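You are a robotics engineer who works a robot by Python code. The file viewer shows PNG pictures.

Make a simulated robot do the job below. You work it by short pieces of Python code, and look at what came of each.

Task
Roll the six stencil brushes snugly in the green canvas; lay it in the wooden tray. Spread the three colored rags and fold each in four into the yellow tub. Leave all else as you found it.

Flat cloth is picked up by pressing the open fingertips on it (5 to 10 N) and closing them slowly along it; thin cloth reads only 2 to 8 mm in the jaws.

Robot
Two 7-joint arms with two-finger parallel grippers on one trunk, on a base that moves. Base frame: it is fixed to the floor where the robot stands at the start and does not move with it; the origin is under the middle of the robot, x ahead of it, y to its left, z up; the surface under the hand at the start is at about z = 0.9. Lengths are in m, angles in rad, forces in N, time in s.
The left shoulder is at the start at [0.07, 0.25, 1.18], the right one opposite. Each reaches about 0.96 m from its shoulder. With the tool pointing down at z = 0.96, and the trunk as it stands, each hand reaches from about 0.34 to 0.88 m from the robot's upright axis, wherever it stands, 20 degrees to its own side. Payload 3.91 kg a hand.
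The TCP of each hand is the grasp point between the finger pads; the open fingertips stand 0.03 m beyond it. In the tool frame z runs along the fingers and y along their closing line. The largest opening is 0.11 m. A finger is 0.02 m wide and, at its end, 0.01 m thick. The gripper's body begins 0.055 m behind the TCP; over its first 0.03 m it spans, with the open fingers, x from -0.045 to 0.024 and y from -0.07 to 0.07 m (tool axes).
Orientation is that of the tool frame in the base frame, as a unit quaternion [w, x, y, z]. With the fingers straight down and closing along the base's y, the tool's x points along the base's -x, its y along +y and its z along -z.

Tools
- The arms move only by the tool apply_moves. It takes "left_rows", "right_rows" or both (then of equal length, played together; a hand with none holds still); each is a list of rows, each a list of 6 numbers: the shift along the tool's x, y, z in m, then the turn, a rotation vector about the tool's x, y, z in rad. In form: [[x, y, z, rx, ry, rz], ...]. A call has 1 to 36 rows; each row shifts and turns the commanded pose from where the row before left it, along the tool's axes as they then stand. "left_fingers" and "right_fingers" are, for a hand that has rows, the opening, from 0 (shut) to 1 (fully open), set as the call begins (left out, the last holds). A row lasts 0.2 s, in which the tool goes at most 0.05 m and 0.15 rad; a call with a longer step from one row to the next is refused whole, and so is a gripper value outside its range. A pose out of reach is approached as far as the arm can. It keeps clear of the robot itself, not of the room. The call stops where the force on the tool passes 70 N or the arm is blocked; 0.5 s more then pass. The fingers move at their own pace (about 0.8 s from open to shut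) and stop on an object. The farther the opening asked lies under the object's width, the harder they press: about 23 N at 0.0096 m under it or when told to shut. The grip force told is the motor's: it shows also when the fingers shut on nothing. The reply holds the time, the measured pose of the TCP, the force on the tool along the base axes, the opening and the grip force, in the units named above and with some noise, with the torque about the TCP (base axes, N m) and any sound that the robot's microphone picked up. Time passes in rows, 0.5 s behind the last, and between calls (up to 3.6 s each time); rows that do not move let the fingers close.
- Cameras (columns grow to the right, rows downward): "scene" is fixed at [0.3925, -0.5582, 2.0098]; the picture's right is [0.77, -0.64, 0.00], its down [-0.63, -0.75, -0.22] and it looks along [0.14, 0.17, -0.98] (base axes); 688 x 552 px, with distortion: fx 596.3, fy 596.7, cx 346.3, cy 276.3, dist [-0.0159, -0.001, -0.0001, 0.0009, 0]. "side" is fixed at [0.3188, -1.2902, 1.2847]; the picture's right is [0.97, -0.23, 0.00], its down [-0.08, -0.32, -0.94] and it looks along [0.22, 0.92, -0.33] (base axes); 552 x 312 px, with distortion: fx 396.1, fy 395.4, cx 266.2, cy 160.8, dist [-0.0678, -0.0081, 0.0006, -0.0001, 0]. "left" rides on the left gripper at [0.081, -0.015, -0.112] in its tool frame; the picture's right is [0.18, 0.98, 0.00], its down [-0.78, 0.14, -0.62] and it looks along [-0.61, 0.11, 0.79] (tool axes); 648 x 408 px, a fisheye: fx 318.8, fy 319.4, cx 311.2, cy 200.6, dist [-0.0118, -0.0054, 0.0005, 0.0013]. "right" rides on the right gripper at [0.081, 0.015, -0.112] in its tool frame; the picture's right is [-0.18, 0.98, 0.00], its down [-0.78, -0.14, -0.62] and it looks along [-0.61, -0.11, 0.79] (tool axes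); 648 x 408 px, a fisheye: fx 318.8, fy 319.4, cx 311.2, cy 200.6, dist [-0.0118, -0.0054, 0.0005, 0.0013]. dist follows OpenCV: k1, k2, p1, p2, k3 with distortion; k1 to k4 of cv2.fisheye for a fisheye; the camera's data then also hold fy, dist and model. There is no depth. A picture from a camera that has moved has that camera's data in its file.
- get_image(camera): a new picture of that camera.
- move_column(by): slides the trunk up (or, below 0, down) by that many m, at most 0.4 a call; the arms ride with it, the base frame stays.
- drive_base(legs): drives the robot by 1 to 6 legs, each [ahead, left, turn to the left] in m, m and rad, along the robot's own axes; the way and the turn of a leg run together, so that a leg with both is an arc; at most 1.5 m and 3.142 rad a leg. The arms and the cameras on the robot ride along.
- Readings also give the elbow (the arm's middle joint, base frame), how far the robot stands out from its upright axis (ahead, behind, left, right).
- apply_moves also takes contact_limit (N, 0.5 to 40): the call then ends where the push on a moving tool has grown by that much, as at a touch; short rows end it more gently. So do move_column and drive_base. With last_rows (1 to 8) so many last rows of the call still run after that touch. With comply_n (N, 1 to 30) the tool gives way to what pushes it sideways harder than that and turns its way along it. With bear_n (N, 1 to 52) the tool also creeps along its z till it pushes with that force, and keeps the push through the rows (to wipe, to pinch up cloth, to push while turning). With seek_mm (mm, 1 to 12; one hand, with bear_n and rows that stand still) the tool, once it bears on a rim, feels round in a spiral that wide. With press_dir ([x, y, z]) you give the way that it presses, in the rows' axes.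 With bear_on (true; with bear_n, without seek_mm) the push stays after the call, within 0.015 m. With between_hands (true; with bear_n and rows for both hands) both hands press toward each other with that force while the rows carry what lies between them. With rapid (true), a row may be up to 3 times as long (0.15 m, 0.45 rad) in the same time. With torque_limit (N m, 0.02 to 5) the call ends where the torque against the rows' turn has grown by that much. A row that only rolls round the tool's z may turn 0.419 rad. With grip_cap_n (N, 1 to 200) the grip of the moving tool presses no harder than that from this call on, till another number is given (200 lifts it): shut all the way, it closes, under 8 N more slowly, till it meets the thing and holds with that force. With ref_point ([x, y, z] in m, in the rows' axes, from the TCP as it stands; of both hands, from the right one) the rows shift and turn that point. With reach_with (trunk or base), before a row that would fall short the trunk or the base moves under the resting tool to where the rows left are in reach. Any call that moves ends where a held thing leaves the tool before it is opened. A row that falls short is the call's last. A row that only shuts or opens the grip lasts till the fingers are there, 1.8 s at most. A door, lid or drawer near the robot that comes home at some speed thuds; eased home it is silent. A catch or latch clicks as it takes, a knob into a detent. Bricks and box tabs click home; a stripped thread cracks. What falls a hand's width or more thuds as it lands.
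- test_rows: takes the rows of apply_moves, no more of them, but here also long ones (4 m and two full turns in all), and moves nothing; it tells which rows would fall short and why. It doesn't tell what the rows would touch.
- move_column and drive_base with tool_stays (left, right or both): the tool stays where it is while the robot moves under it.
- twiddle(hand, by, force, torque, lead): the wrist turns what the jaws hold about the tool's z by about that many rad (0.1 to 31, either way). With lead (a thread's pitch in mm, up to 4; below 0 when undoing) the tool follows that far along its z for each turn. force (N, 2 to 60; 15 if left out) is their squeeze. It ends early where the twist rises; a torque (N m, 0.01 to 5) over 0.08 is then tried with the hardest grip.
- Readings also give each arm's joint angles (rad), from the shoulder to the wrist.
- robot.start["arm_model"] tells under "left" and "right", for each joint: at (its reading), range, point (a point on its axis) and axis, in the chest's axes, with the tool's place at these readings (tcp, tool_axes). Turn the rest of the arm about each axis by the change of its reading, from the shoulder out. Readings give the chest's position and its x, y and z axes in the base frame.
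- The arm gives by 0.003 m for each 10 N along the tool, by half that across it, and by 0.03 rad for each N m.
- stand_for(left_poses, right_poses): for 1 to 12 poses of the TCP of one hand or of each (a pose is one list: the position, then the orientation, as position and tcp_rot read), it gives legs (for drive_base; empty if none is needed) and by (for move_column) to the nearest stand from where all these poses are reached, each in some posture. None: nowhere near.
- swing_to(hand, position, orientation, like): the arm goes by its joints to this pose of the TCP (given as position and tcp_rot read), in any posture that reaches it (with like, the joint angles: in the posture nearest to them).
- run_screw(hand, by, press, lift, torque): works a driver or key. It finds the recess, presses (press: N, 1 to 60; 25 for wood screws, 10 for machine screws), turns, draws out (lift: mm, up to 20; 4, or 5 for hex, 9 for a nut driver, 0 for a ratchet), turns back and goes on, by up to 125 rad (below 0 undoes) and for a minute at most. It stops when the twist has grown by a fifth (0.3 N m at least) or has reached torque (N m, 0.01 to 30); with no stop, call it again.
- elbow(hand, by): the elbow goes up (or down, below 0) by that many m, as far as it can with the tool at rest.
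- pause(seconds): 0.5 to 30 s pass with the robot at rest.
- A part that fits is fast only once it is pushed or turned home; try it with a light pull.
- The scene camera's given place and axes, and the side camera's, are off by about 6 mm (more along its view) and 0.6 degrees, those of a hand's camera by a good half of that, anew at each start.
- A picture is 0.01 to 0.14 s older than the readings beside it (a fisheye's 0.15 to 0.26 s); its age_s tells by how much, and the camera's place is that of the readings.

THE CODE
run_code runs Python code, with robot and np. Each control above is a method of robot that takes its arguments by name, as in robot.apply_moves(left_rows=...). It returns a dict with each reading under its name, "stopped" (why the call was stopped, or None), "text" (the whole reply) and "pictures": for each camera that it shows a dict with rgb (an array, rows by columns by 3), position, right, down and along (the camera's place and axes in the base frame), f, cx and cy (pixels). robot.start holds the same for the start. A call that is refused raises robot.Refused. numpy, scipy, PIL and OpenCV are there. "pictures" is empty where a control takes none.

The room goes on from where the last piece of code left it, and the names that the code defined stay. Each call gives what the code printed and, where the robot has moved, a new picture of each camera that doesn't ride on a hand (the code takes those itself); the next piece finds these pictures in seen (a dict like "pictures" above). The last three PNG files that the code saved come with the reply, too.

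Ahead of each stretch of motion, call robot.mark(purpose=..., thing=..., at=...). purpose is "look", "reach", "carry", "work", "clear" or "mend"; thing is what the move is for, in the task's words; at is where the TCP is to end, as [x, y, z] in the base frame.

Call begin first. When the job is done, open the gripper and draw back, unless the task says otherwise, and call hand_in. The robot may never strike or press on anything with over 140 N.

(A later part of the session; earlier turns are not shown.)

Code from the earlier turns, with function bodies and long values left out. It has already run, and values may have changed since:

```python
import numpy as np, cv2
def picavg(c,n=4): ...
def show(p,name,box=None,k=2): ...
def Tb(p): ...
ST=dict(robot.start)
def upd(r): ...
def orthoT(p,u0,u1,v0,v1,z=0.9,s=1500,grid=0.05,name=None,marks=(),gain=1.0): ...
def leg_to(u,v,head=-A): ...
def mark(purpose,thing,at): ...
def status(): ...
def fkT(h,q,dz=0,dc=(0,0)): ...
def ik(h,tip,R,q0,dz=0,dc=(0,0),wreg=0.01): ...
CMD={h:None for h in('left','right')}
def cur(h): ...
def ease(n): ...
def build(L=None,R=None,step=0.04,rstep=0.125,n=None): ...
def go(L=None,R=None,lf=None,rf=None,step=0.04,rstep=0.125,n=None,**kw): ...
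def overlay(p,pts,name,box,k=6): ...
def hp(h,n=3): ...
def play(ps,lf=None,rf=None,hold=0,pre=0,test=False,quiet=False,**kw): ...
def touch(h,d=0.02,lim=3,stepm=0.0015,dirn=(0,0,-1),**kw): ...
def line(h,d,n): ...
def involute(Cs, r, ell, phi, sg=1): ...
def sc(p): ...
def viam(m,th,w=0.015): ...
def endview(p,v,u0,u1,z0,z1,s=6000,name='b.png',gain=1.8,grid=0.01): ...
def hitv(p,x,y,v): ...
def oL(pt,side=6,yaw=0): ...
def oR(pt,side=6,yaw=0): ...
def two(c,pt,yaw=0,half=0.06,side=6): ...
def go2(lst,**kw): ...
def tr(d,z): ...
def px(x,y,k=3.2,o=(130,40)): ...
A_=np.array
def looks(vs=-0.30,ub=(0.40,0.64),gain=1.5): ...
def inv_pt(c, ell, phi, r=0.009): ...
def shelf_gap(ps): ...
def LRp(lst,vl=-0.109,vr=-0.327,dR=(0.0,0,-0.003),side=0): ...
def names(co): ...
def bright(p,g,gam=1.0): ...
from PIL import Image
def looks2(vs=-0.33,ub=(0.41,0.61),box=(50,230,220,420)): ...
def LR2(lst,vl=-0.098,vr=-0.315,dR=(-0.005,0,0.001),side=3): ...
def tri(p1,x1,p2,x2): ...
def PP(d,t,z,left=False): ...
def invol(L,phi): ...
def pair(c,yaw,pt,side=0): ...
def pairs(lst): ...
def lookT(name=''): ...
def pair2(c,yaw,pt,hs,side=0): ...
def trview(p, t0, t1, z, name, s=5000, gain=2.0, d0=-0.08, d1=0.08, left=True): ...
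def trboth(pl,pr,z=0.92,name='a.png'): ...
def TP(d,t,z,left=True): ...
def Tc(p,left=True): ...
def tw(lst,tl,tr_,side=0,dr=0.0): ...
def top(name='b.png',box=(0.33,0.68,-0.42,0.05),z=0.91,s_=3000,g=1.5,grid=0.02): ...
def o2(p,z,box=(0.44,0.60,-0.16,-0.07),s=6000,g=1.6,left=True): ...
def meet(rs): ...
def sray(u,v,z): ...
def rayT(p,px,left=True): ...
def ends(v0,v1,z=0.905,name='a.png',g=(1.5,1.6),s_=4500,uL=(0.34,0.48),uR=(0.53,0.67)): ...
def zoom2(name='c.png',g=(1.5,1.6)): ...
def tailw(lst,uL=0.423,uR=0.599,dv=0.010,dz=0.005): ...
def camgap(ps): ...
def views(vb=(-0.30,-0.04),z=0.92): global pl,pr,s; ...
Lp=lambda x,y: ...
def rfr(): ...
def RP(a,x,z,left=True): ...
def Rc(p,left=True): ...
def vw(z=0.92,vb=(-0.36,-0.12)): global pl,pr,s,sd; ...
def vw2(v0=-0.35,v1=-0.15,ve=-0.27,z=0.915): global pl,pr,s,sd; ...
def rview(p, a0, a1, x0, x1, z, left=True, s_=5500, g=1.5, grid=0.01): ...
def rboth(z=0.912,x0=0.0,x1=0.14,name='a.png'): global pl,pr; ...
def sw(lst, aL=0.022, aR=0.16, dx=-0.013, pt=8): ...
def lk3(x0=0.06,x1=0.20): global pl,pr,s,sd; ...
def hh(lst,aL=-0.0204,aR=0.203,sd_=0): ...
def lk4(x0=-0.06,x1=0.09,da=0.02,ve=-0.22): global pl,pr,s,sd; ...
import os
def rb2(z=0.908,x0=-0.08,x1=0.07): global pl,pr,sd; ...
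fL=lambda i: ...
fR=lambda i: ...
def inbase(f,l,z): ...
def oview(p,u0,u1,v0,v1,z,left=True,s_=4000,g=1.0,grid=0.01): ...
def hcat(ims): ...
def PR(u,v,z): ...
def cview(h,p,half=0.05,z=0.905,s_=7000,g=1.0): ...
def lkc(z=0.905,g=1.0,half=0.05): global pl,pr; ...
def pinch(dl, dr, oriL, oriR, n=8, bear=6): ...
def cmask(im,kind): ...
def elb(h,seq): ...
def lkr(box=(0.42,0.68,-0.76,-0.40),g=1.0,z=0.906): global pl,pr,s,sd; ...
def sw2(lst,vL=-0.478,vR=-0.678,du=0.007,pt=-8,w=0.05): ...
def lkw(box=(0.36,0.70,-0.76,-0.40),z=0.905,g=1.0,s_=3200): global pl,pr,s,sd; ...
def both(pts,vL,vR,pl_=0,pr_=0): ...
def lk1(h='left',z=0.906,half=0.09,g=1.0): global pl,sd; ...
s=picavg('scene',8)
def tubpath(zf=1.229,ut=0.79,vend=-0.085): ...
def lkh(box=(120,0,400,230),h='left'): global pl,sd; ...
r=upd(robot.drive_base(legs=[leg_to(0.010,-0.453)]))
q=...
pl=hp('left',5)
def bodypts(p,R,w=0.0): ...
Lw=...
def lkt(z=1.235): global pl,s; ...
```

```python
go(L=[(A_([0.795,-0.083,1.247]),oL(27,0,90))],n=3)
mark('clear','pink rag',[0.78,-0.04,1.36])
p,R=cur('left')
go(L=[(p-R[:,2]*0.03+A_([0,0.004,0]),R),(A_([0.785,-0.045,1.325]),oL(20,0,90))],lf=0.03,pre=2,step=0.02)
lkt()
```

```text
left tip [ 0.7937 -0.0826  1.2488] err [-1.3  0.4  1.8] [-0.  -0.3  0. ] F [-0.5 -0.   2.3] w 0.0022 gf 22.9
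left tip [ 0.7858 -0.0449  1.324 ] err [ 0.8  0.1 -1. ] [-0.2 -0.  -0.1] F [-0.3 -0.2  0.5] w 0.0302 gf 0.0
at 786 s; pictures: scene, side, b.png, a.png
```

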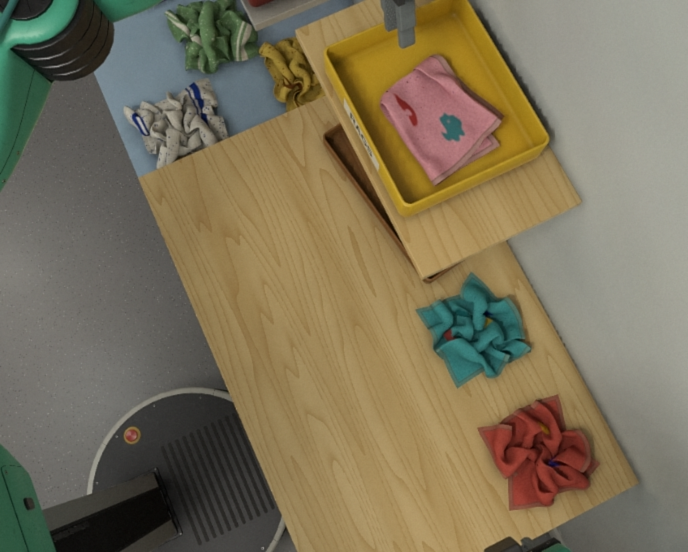

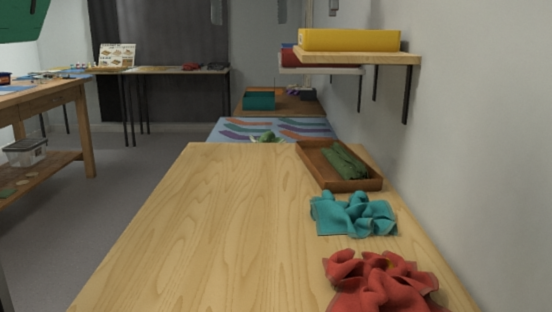

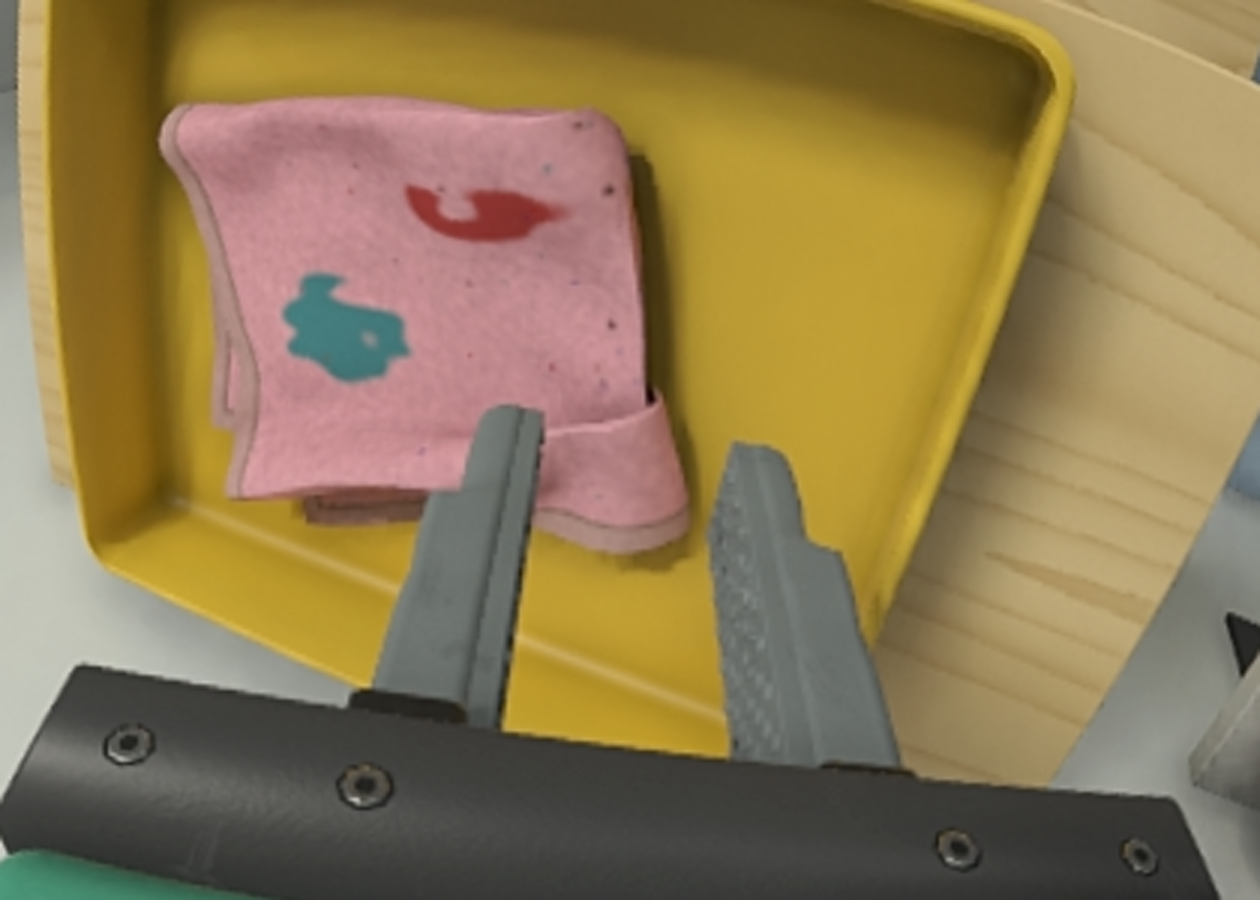

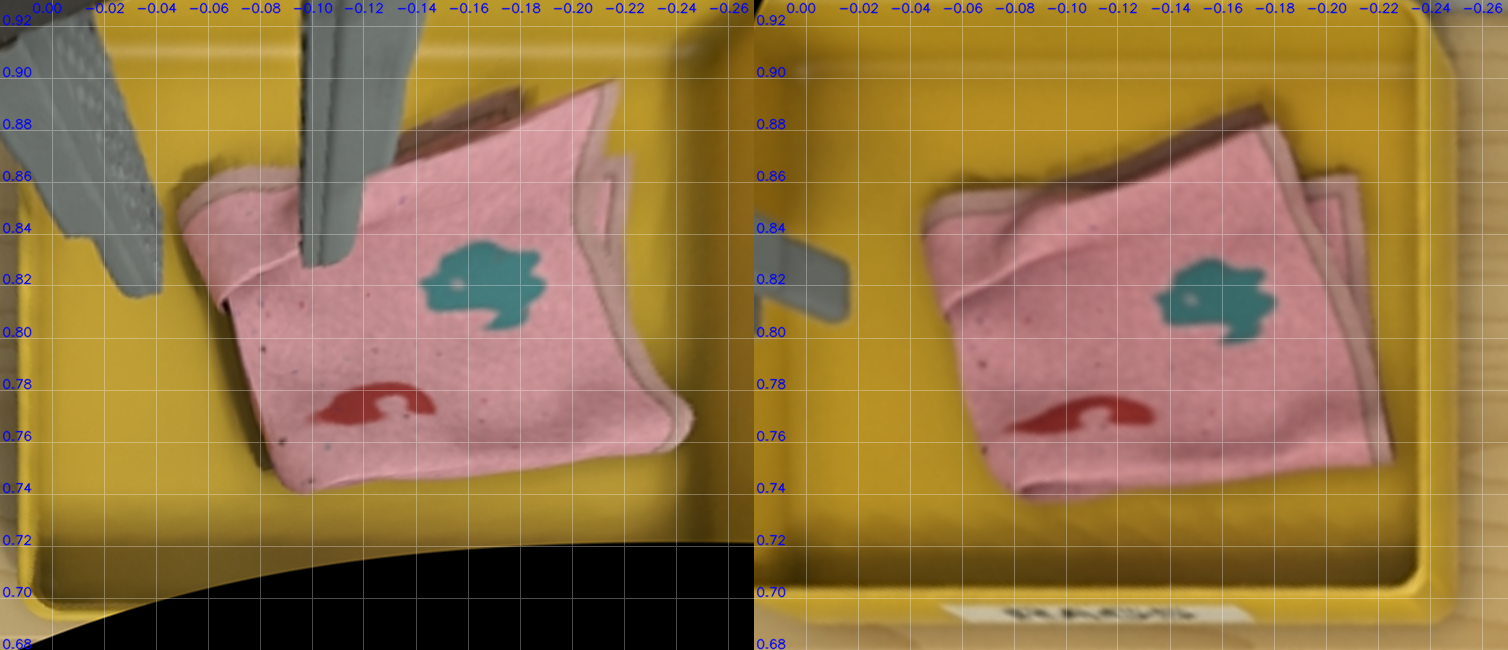

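```python
s=picavg('scene',16); pr=hp('right',8); sd=picavg('side',12)
orthoT(sc(s),0.66,0.93,-0.78,-0.28,0.906,3000,0.02,'a.png',gain=1.3)
Image.fromarray(oview(pr,0.66,0.93,-0.78,-0.28,0.906,False,3000,1.1,0.02)).save('b.png')
show(bright(sd,1.2,0.9),'c.png',(290,170,460,312),7)
```

```text
at 786 s; pictures: a.png, b.png, c.png
```

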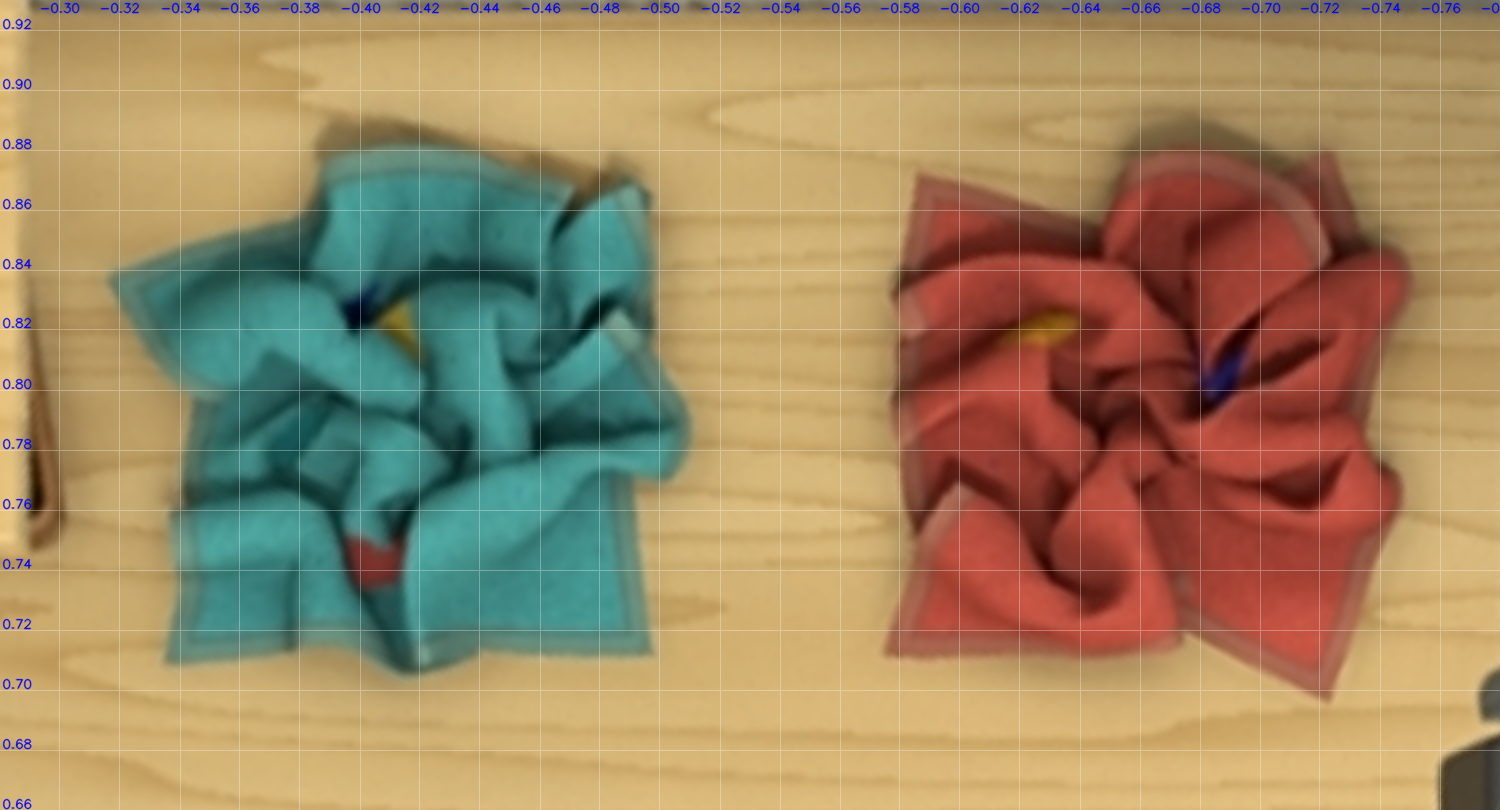

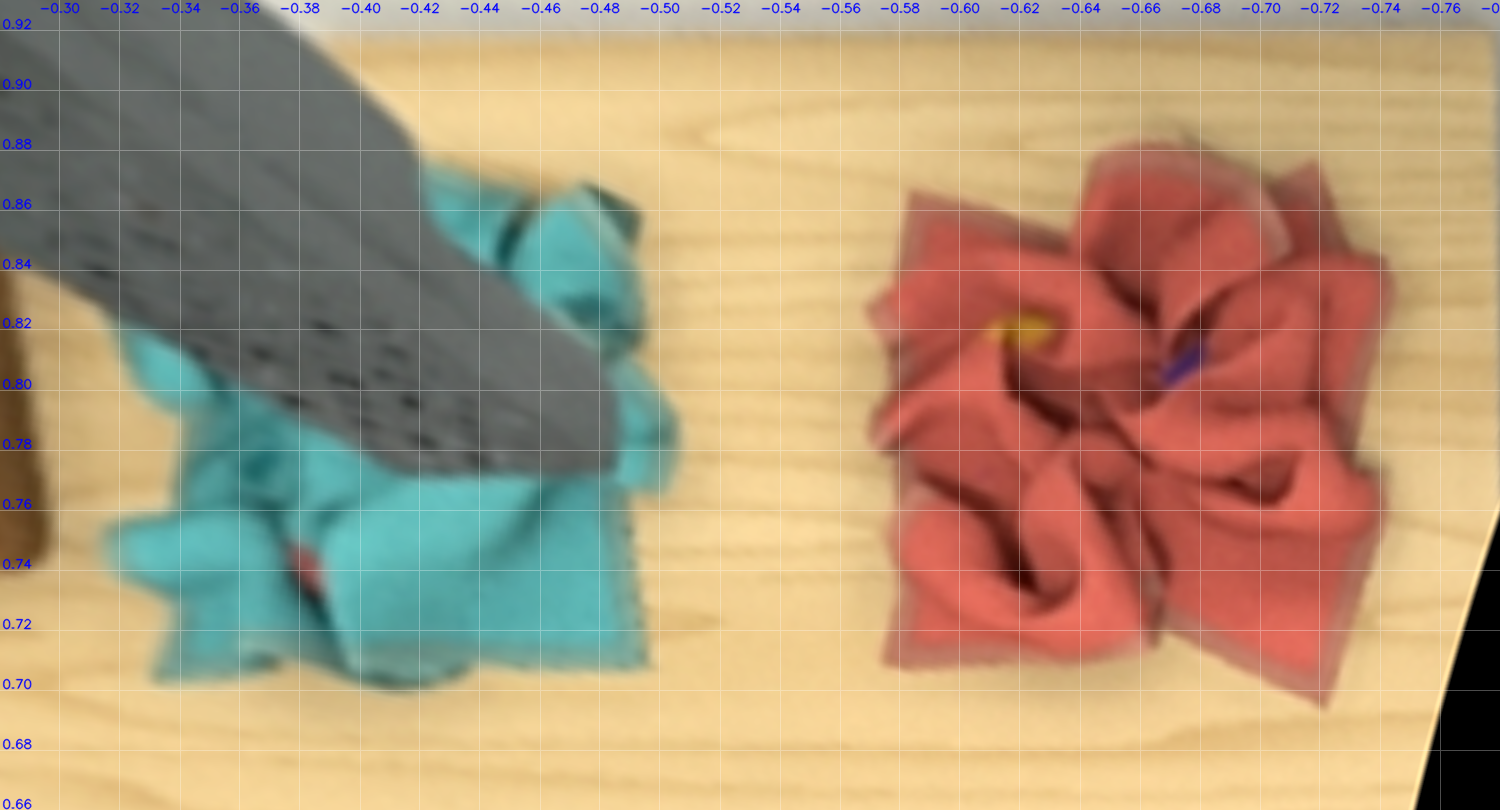

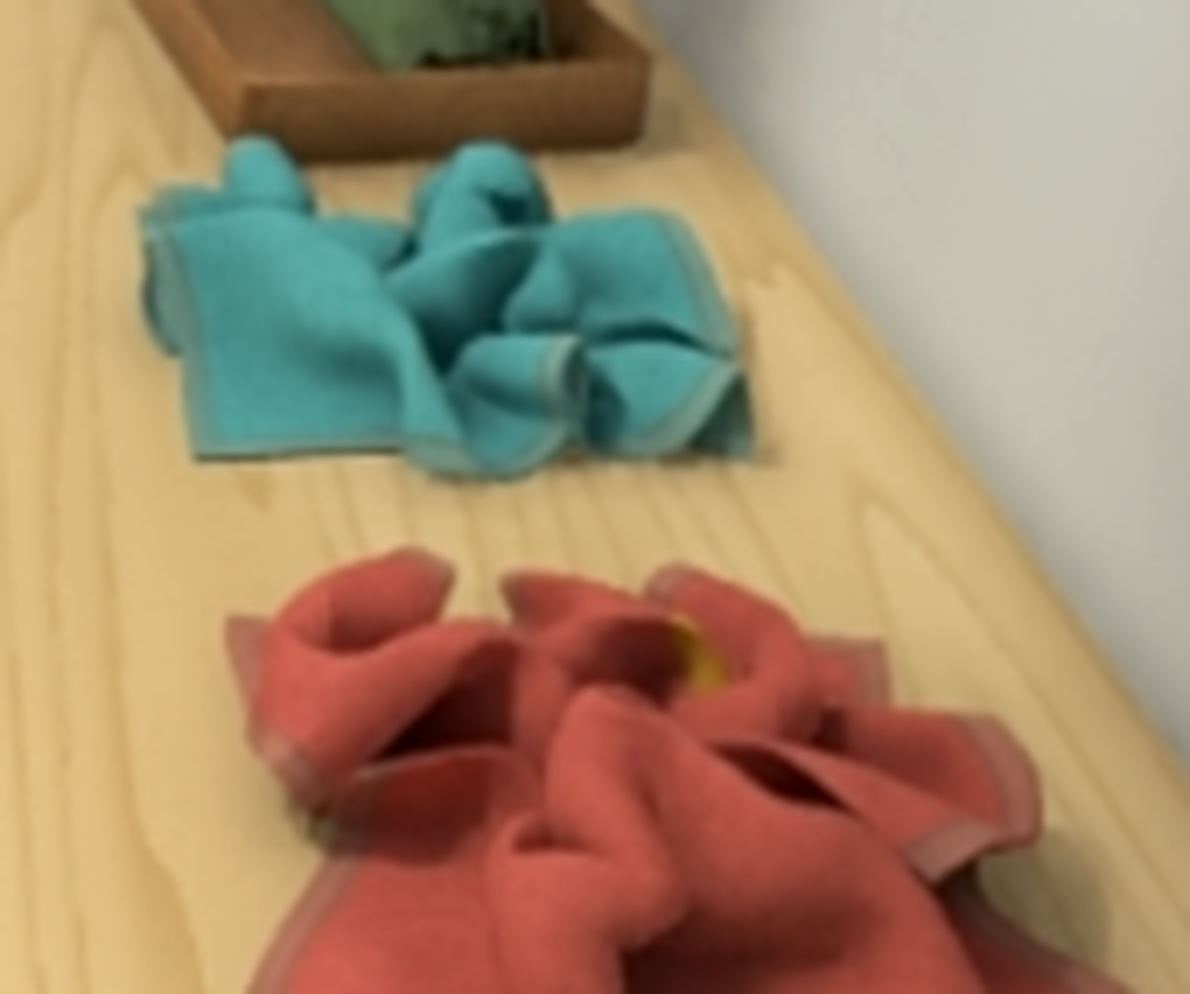

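```python
mark('reach','teal rag corners',[0.735,-0.35,0.945])
Lw=[(A_([0.71,-0.14,1.345]),oL(5,0,55)),(A_([0.61,-0.32,1.32]),oL(-20,0,0))]
Rw=[(PR(0.64,-0.60,1.29),oR(0,0,0)),(PR(0.68,-0.53,1.29),oR(0,0,0))]
elb('left',Lw);elb('right',Rw)
go(L=Lw,R=Rw,lf=0.042,rf=0.046,step=0.04,rstep=0.13)
r=upd(robot.move_column(by=-0.29)); print(r['stopped']); CMD['left']=CMD['right']=None
Lw=[(A_([0.68,-0.345,0.975]),oL(-27,0,0)),(A_([0.725,-0.35,0.958]),oL(-28,0,0))]
Rw=[(PR(0.72,-0.50,0.975),oR(0,0,0)),(PR(0.739,-0.487,0.945),oR(0,0,0))]
elb('left',Lw);elb('right',Rw)
rows,ps=build(Lw,Rw,0.03); print(shelf_gap(ps['left']),camgap(ps['left']))
status()
```

```text
left [ 1.86  0.71 -1.8   1.24  1.88 -1.61 -0.1 ] 0.0 elb [0.39 0.04 1.55] wr [ 0.72 -0.12  1.56] dcam 1.26
left [ 1.89  0.66 -1.79  1.94  1.46 -1.36 -0.28] 0.0 elb [0.4  0.02 1.56] wr [ 0.53 -0.32  1.53] dcam 1.25
right [ 1.73  0.57 -1.68  1.6   1.7  -1.54 -0.55] 0.0 elb [ 0.43 -0.91  1.52] wr [ 0.64 -0.6   1.51] dcam 0.41
right [ 1.71  0.36 -1.68  1.38  1.71 -1.54 -0.57] 0.0 elb [ 0.46 -0.83  1.52] wr [ 0.68 -0.53  1.51] dcam 0.45
left tip [ 0.6103 -0.3209  1.3195] err [ 0.3 -0.9 -0.5] [-0.   0.1 -0. ] F [-0.3 -0.1  0.7] w 0.0422 gf 0.0
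right tip [ 0.677  -0.5307  1.2868] err [-0.  -0.7 -0.2] [-0.2 -0.3  0.4] F [-0.4  0.3  0.5] w 0.0458 gf 0.1
None
left [ 1.8   0.55 -1.88  1.78  1.26 -1.2  -0.24] 0.0 elb [ 0.43 -0.02  1.25] wr [ 0.58 -0.35  1.17] dcam 1.17
left [ 1.76  0.49 -1.89  1.63  1.25 -1.15 -0.31] 0.0 elb [ 0.44 -0.04  1.23] wr [ 0.62 -0.35  1.15] dcam 1.15
right [ 1.66  0.23 -1.69  1.15  1.69 -1.52 -0.66] 0.0 elb [ 0.48 -0.78  1.21] wr [ 0.72 -0.5   1.19] dcam 0.43
right [ 1.62  0.16 -1.7   1.03  1.68 -1.49 -0.71] 0.0 elb [ 0.48 -0.75  1.19] wr [ 0.74 -0.49  1.16] dcam 0.45
[0.144 0.131 0.118 0.104 0.09  0.084] [0.114 0.112 0.112 0.114 0.116 0.117]
left tip [ 0.6093 -0.3207  1.0304] z [ 0.34 -0.   -0.94] y [ 0.94 -0.    0.34] F [-0.3 -0.4  0.6] w 0.0422 gf 0.1 elb [0.39 0.02 1.28] q [ 1.92  0.66 -1.82  1.95  1.47 -1.34 -0.27]
right tip [ 0.676  -0.5308  0.9977] z [ 0. -0. -1.] y [-1. -0. -0.] F [-0.5  0.5  0.9] w 0.0458 gf 0.1 elb [ 0.46 -0.83  1.23] q [ 1.72  0.36 -1.68  1.39  1.71 -1.54 -0.56]
base [ 0.009 -0.463] 0.2 chest z 1.1749 t 793.6 stopped None
at 794 s; pictures: scene, side
```

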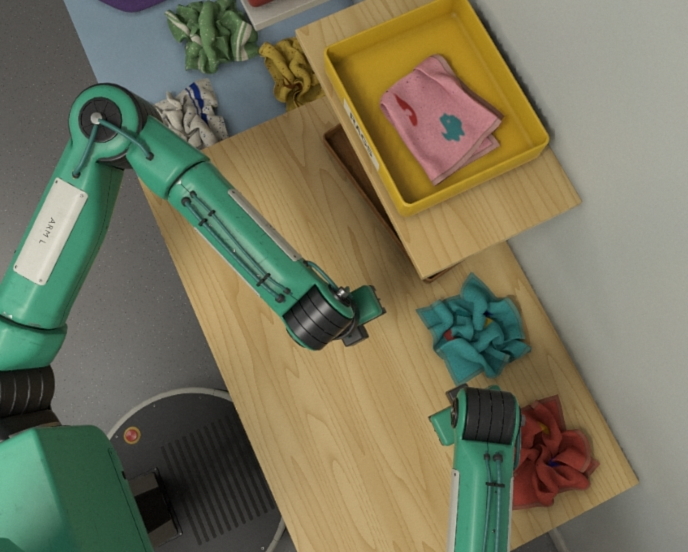

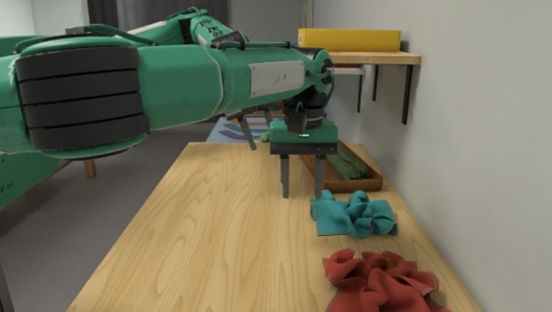

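```python
play(ps)
lkc(0.905,half=0.075)
sd=picavg('side',8); show(bright(sd,1.2,0.9),'c.png',(250,130,430,260),7)
```

```text
left tip [ 0.7257 -0.3504  0.957 ] err [ 0.7 -0.4 -1. ] [-0.   0.4  0. ] F [-0.1 -0.3  0.4] w 0.0422 gf 0.0
right tip [ 0.7364 -0.4867  0.9413] err [ 0.4  0.3 -0.7] [-0.   0.3 -0.1] F [-0.4  0.2  0.9] w 0.0458 gf 0.1
at 795 s; pictures: scene, side, a.png, b.png, c.png
```

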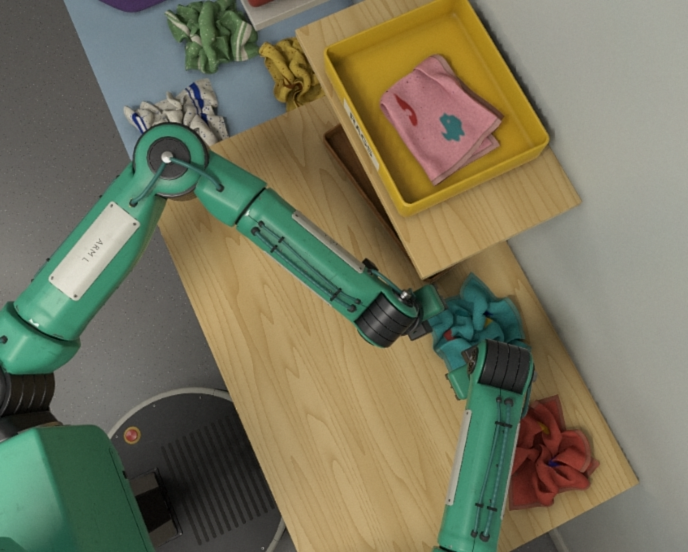

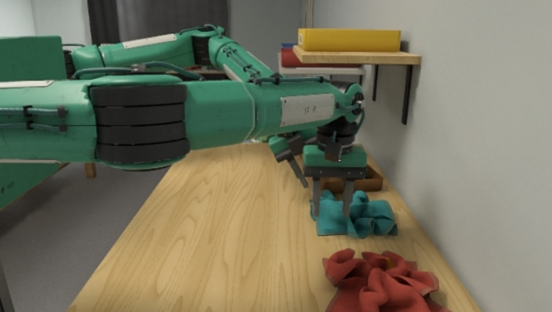

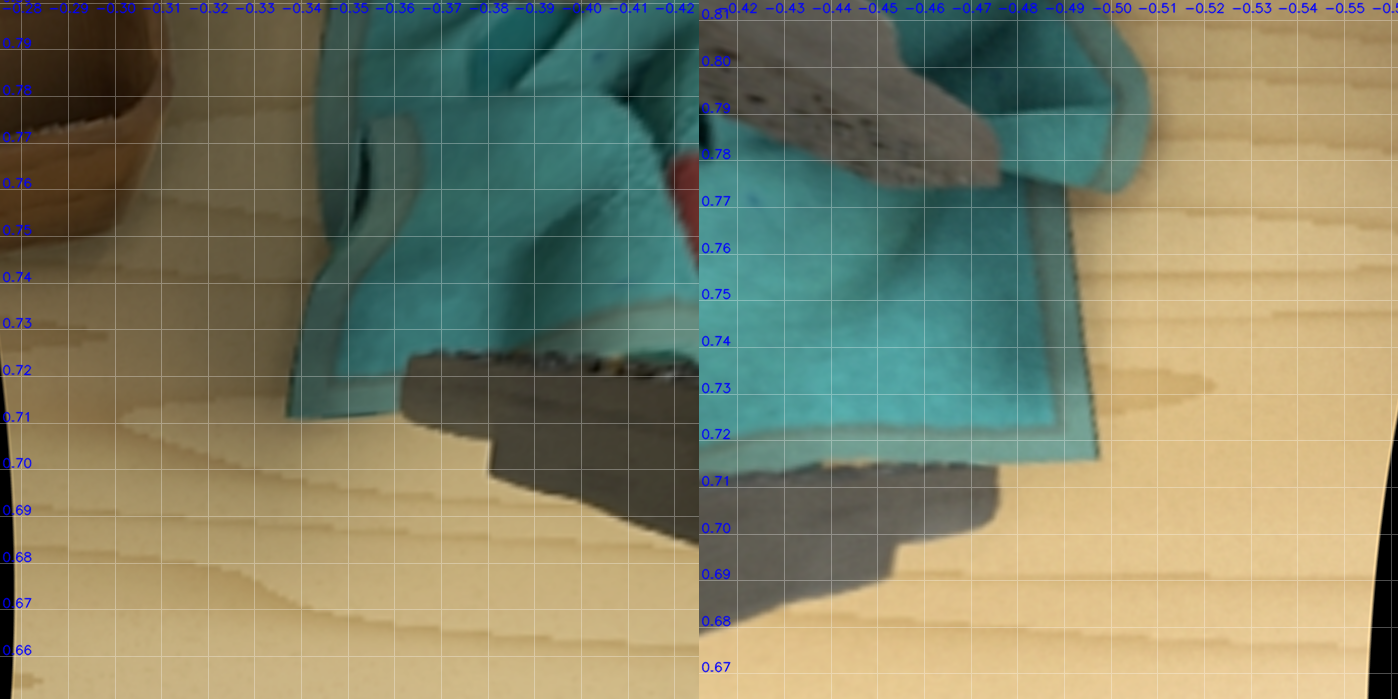

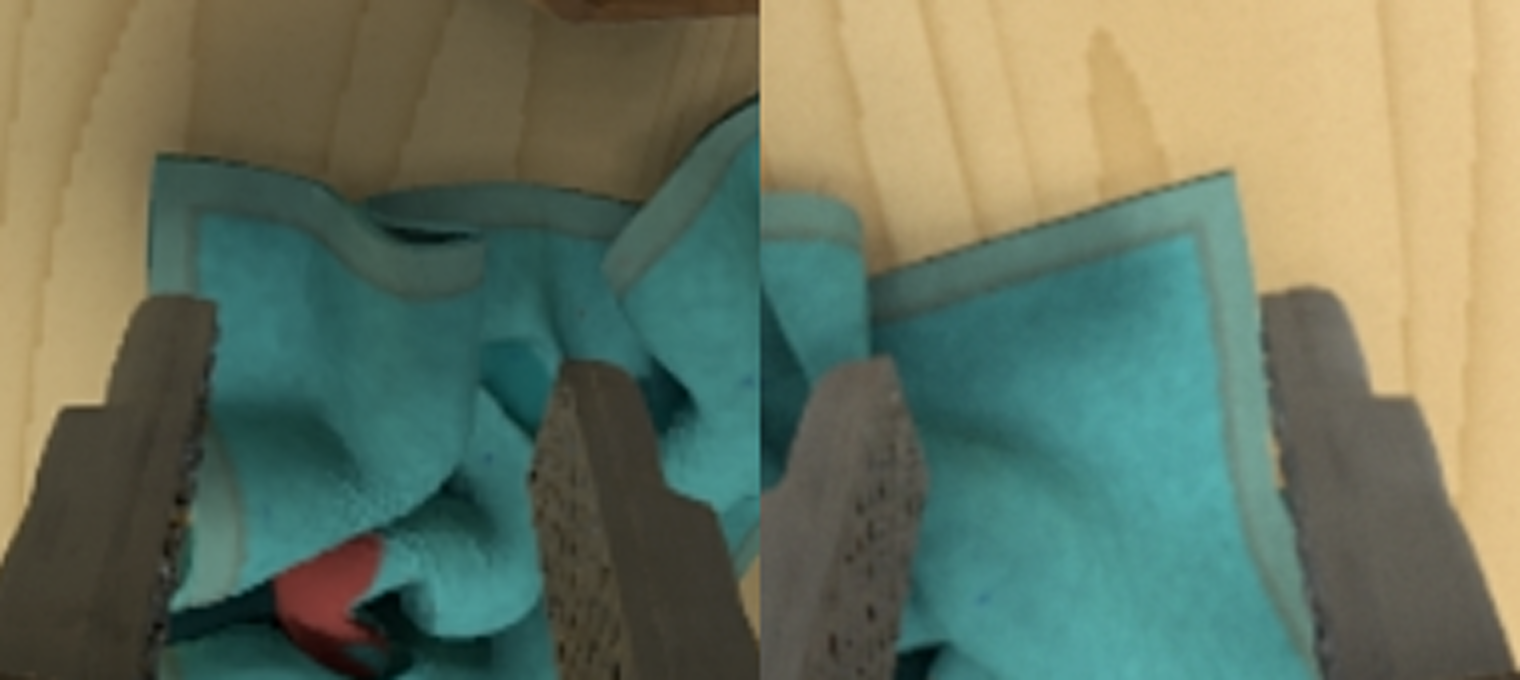

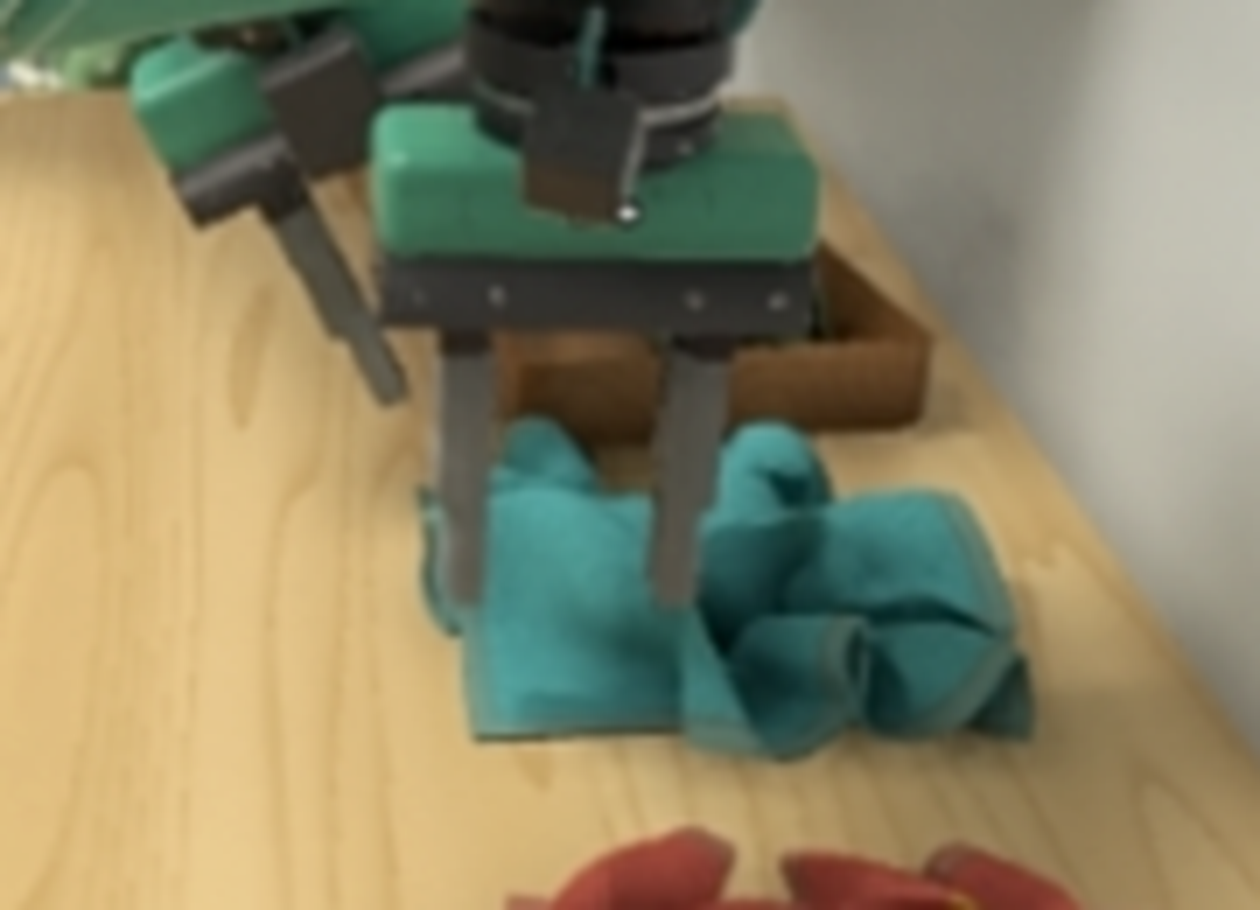

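```python
Lw=[(A_([0.743,-0.353,0.943]),oL(-25,0,0)),(A_([0.751,-0.354,0.9175]),oL(-22,0,0))]
Rw=[(PR(0.739,-0.484,0.925),oR(0.5,0,2)),(PR(0.7422,-0.483,0.9065),oR(0.5,0,3))]
rows,ps=build(Lw,Rw,0.012); print(shelf_gap(ps['left']),camgap(ps['left']))
tz={h:Tb(ST[h+'_ft_torque']) for h in('left','right')}; print(tz)
play(ps)
r=play({'right':[cur('right')]*3},bear_n=6)
print(Tb(ST['right_ft_torque']).round(3))
lkc(0.905,half=0.06)
```

```text
[0.077 0.073 0.076 0.083 0.087] [0.12  0.127 0.137 0.147 0.152]
{'left': array([ 0.01719288, -0.02654063,  0.02      ]), 'right': array([-0.03805846, -0.09247461, -0.02      ])}
left tip [ 0.7507 -0.354   0.9177] err [-0.3 -0.   0.2] [ 0.3 -0.4  0.1] F [-0.4 -0.2  0.5] w 0.0422 gf 0.0
right tip [ 0.7389 -0.4826  0.9035] err [-0.3  0.4  0. ] [ 0.1  0.  -0.1] F [-0.5  0.6  1.3] w 0.0458 gf 0.0
right tip [ 0.7392 -0.4824  0.9028] err [ 0.2  0.3 -0.7] [ 0.  -0.2 -0. ] F [-0.9  0.3  4.7] w 0.0456 gf 0.1
[-0.059 -0.253 -0.03 ]
at 797 s; pictures: scene, side, a.png, b.png
```

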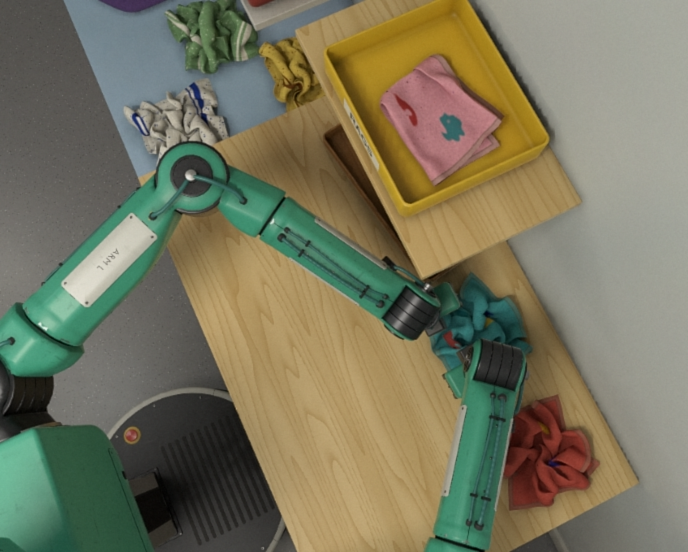

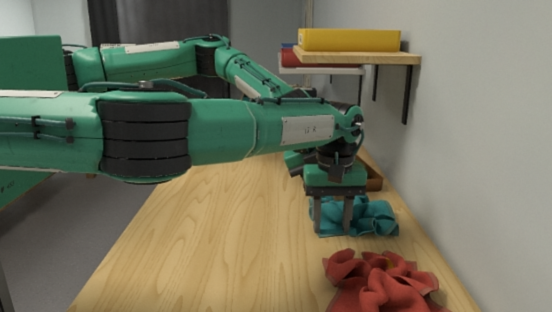

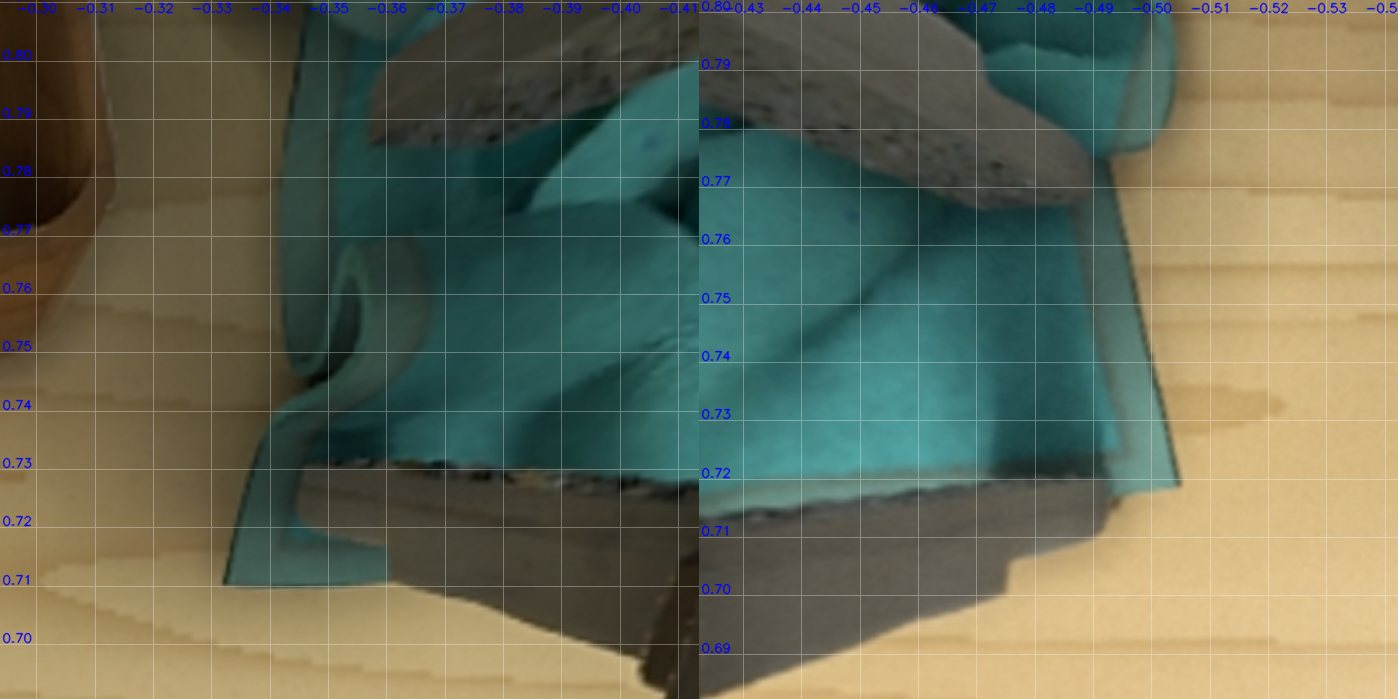

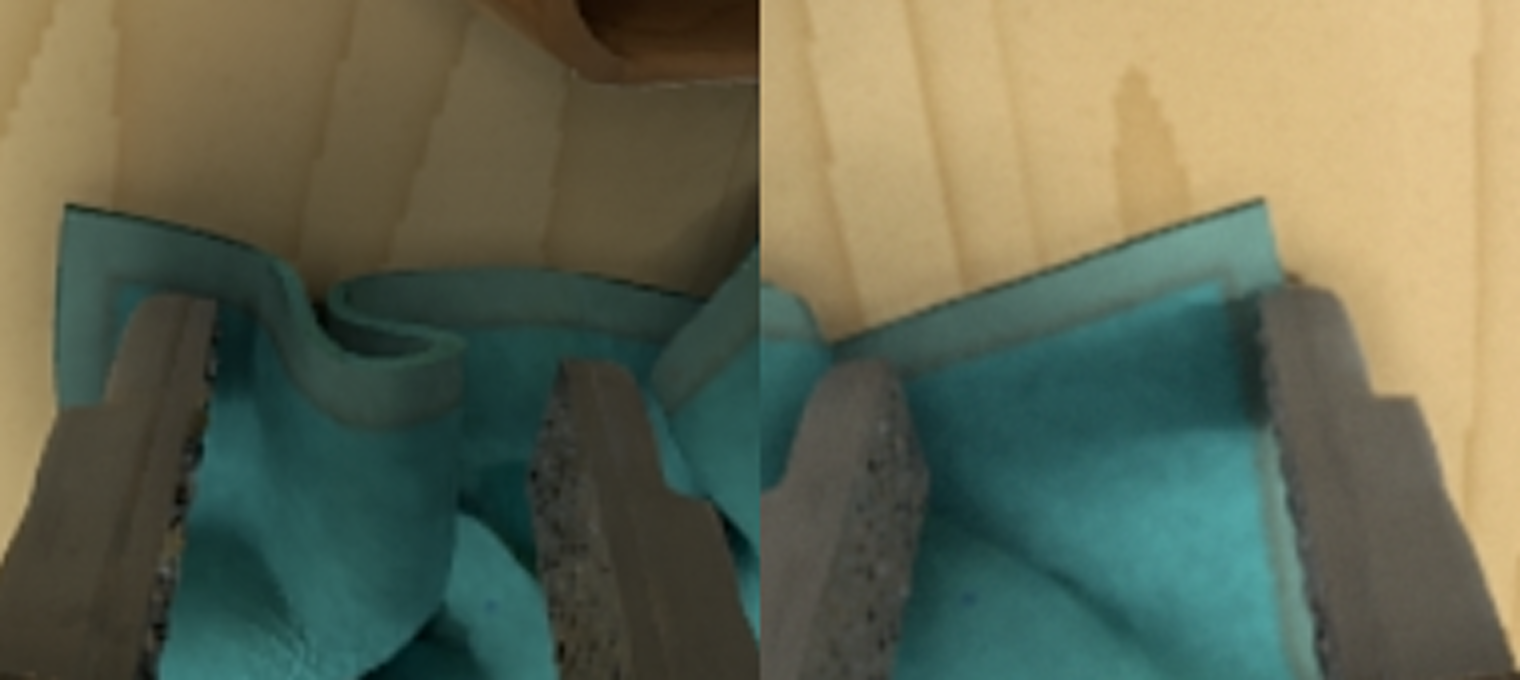

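```python
pR=cur('right')[0]
r=play({'right':[(pR,oR(-0.9,0,3))]*3},bear_n=6)
print(Tb(ST['right_ft_torque']).round(3))
```

```text
right tip [ 0.7393 -0.4827  0.902 ] err [ 0.1 -0.3 -0.8] [ 0.1 -0.2 -0.2] F [-0.8  0.7  6.5] w 0.0456 gf 0.0
[-0.055 -0.148  0.   ]
at 798 s; pictures: scene, side
```

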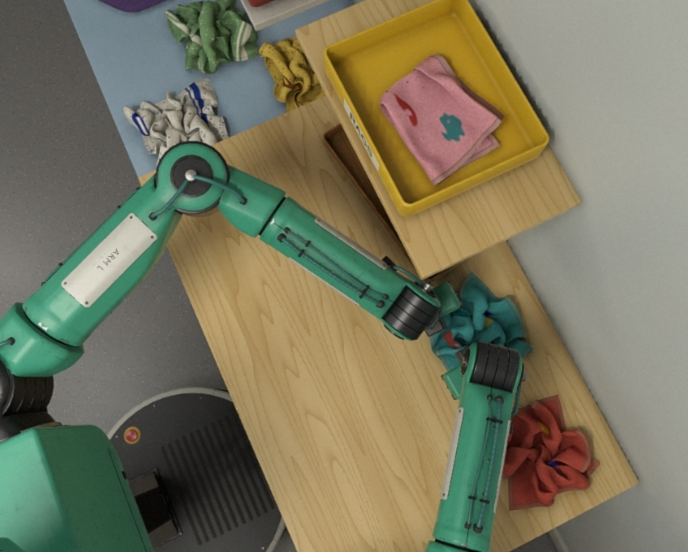

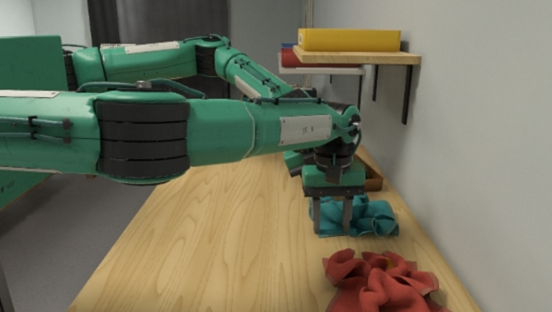

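```python
pR=cur('right')[0]
r=play({'right':[(pR,oR(-1.15,0,3))]*18},rf=0,bear_n=6,grip_cap_n=7.8)
p,R=cur('left')
r=play({'left':[(p+A_([0.001,0,-0.002*(i+1)]),R) for i in range(4)]},lf=0,grip_cap_n=20,hold=2)
lkc(0.905,half=0.06)
```

```text
right tip [ 0.7396 -0.4827  0.9021] err [ 0.3 -0.   0.1] [0.1 0.2 0.1] F [-0.9  0.2  5.1] w 0.0029 gf 7.4
left tip [ 0.752  -0.3537  0.9105] err [0.6 0.2 0.9] [-0.1  0.1 -0. ] F [-0.5 -0.6  2.4] w 0.0029 gf 23.3
at 804 s; pictures: scene, side, a.png, b.png
```

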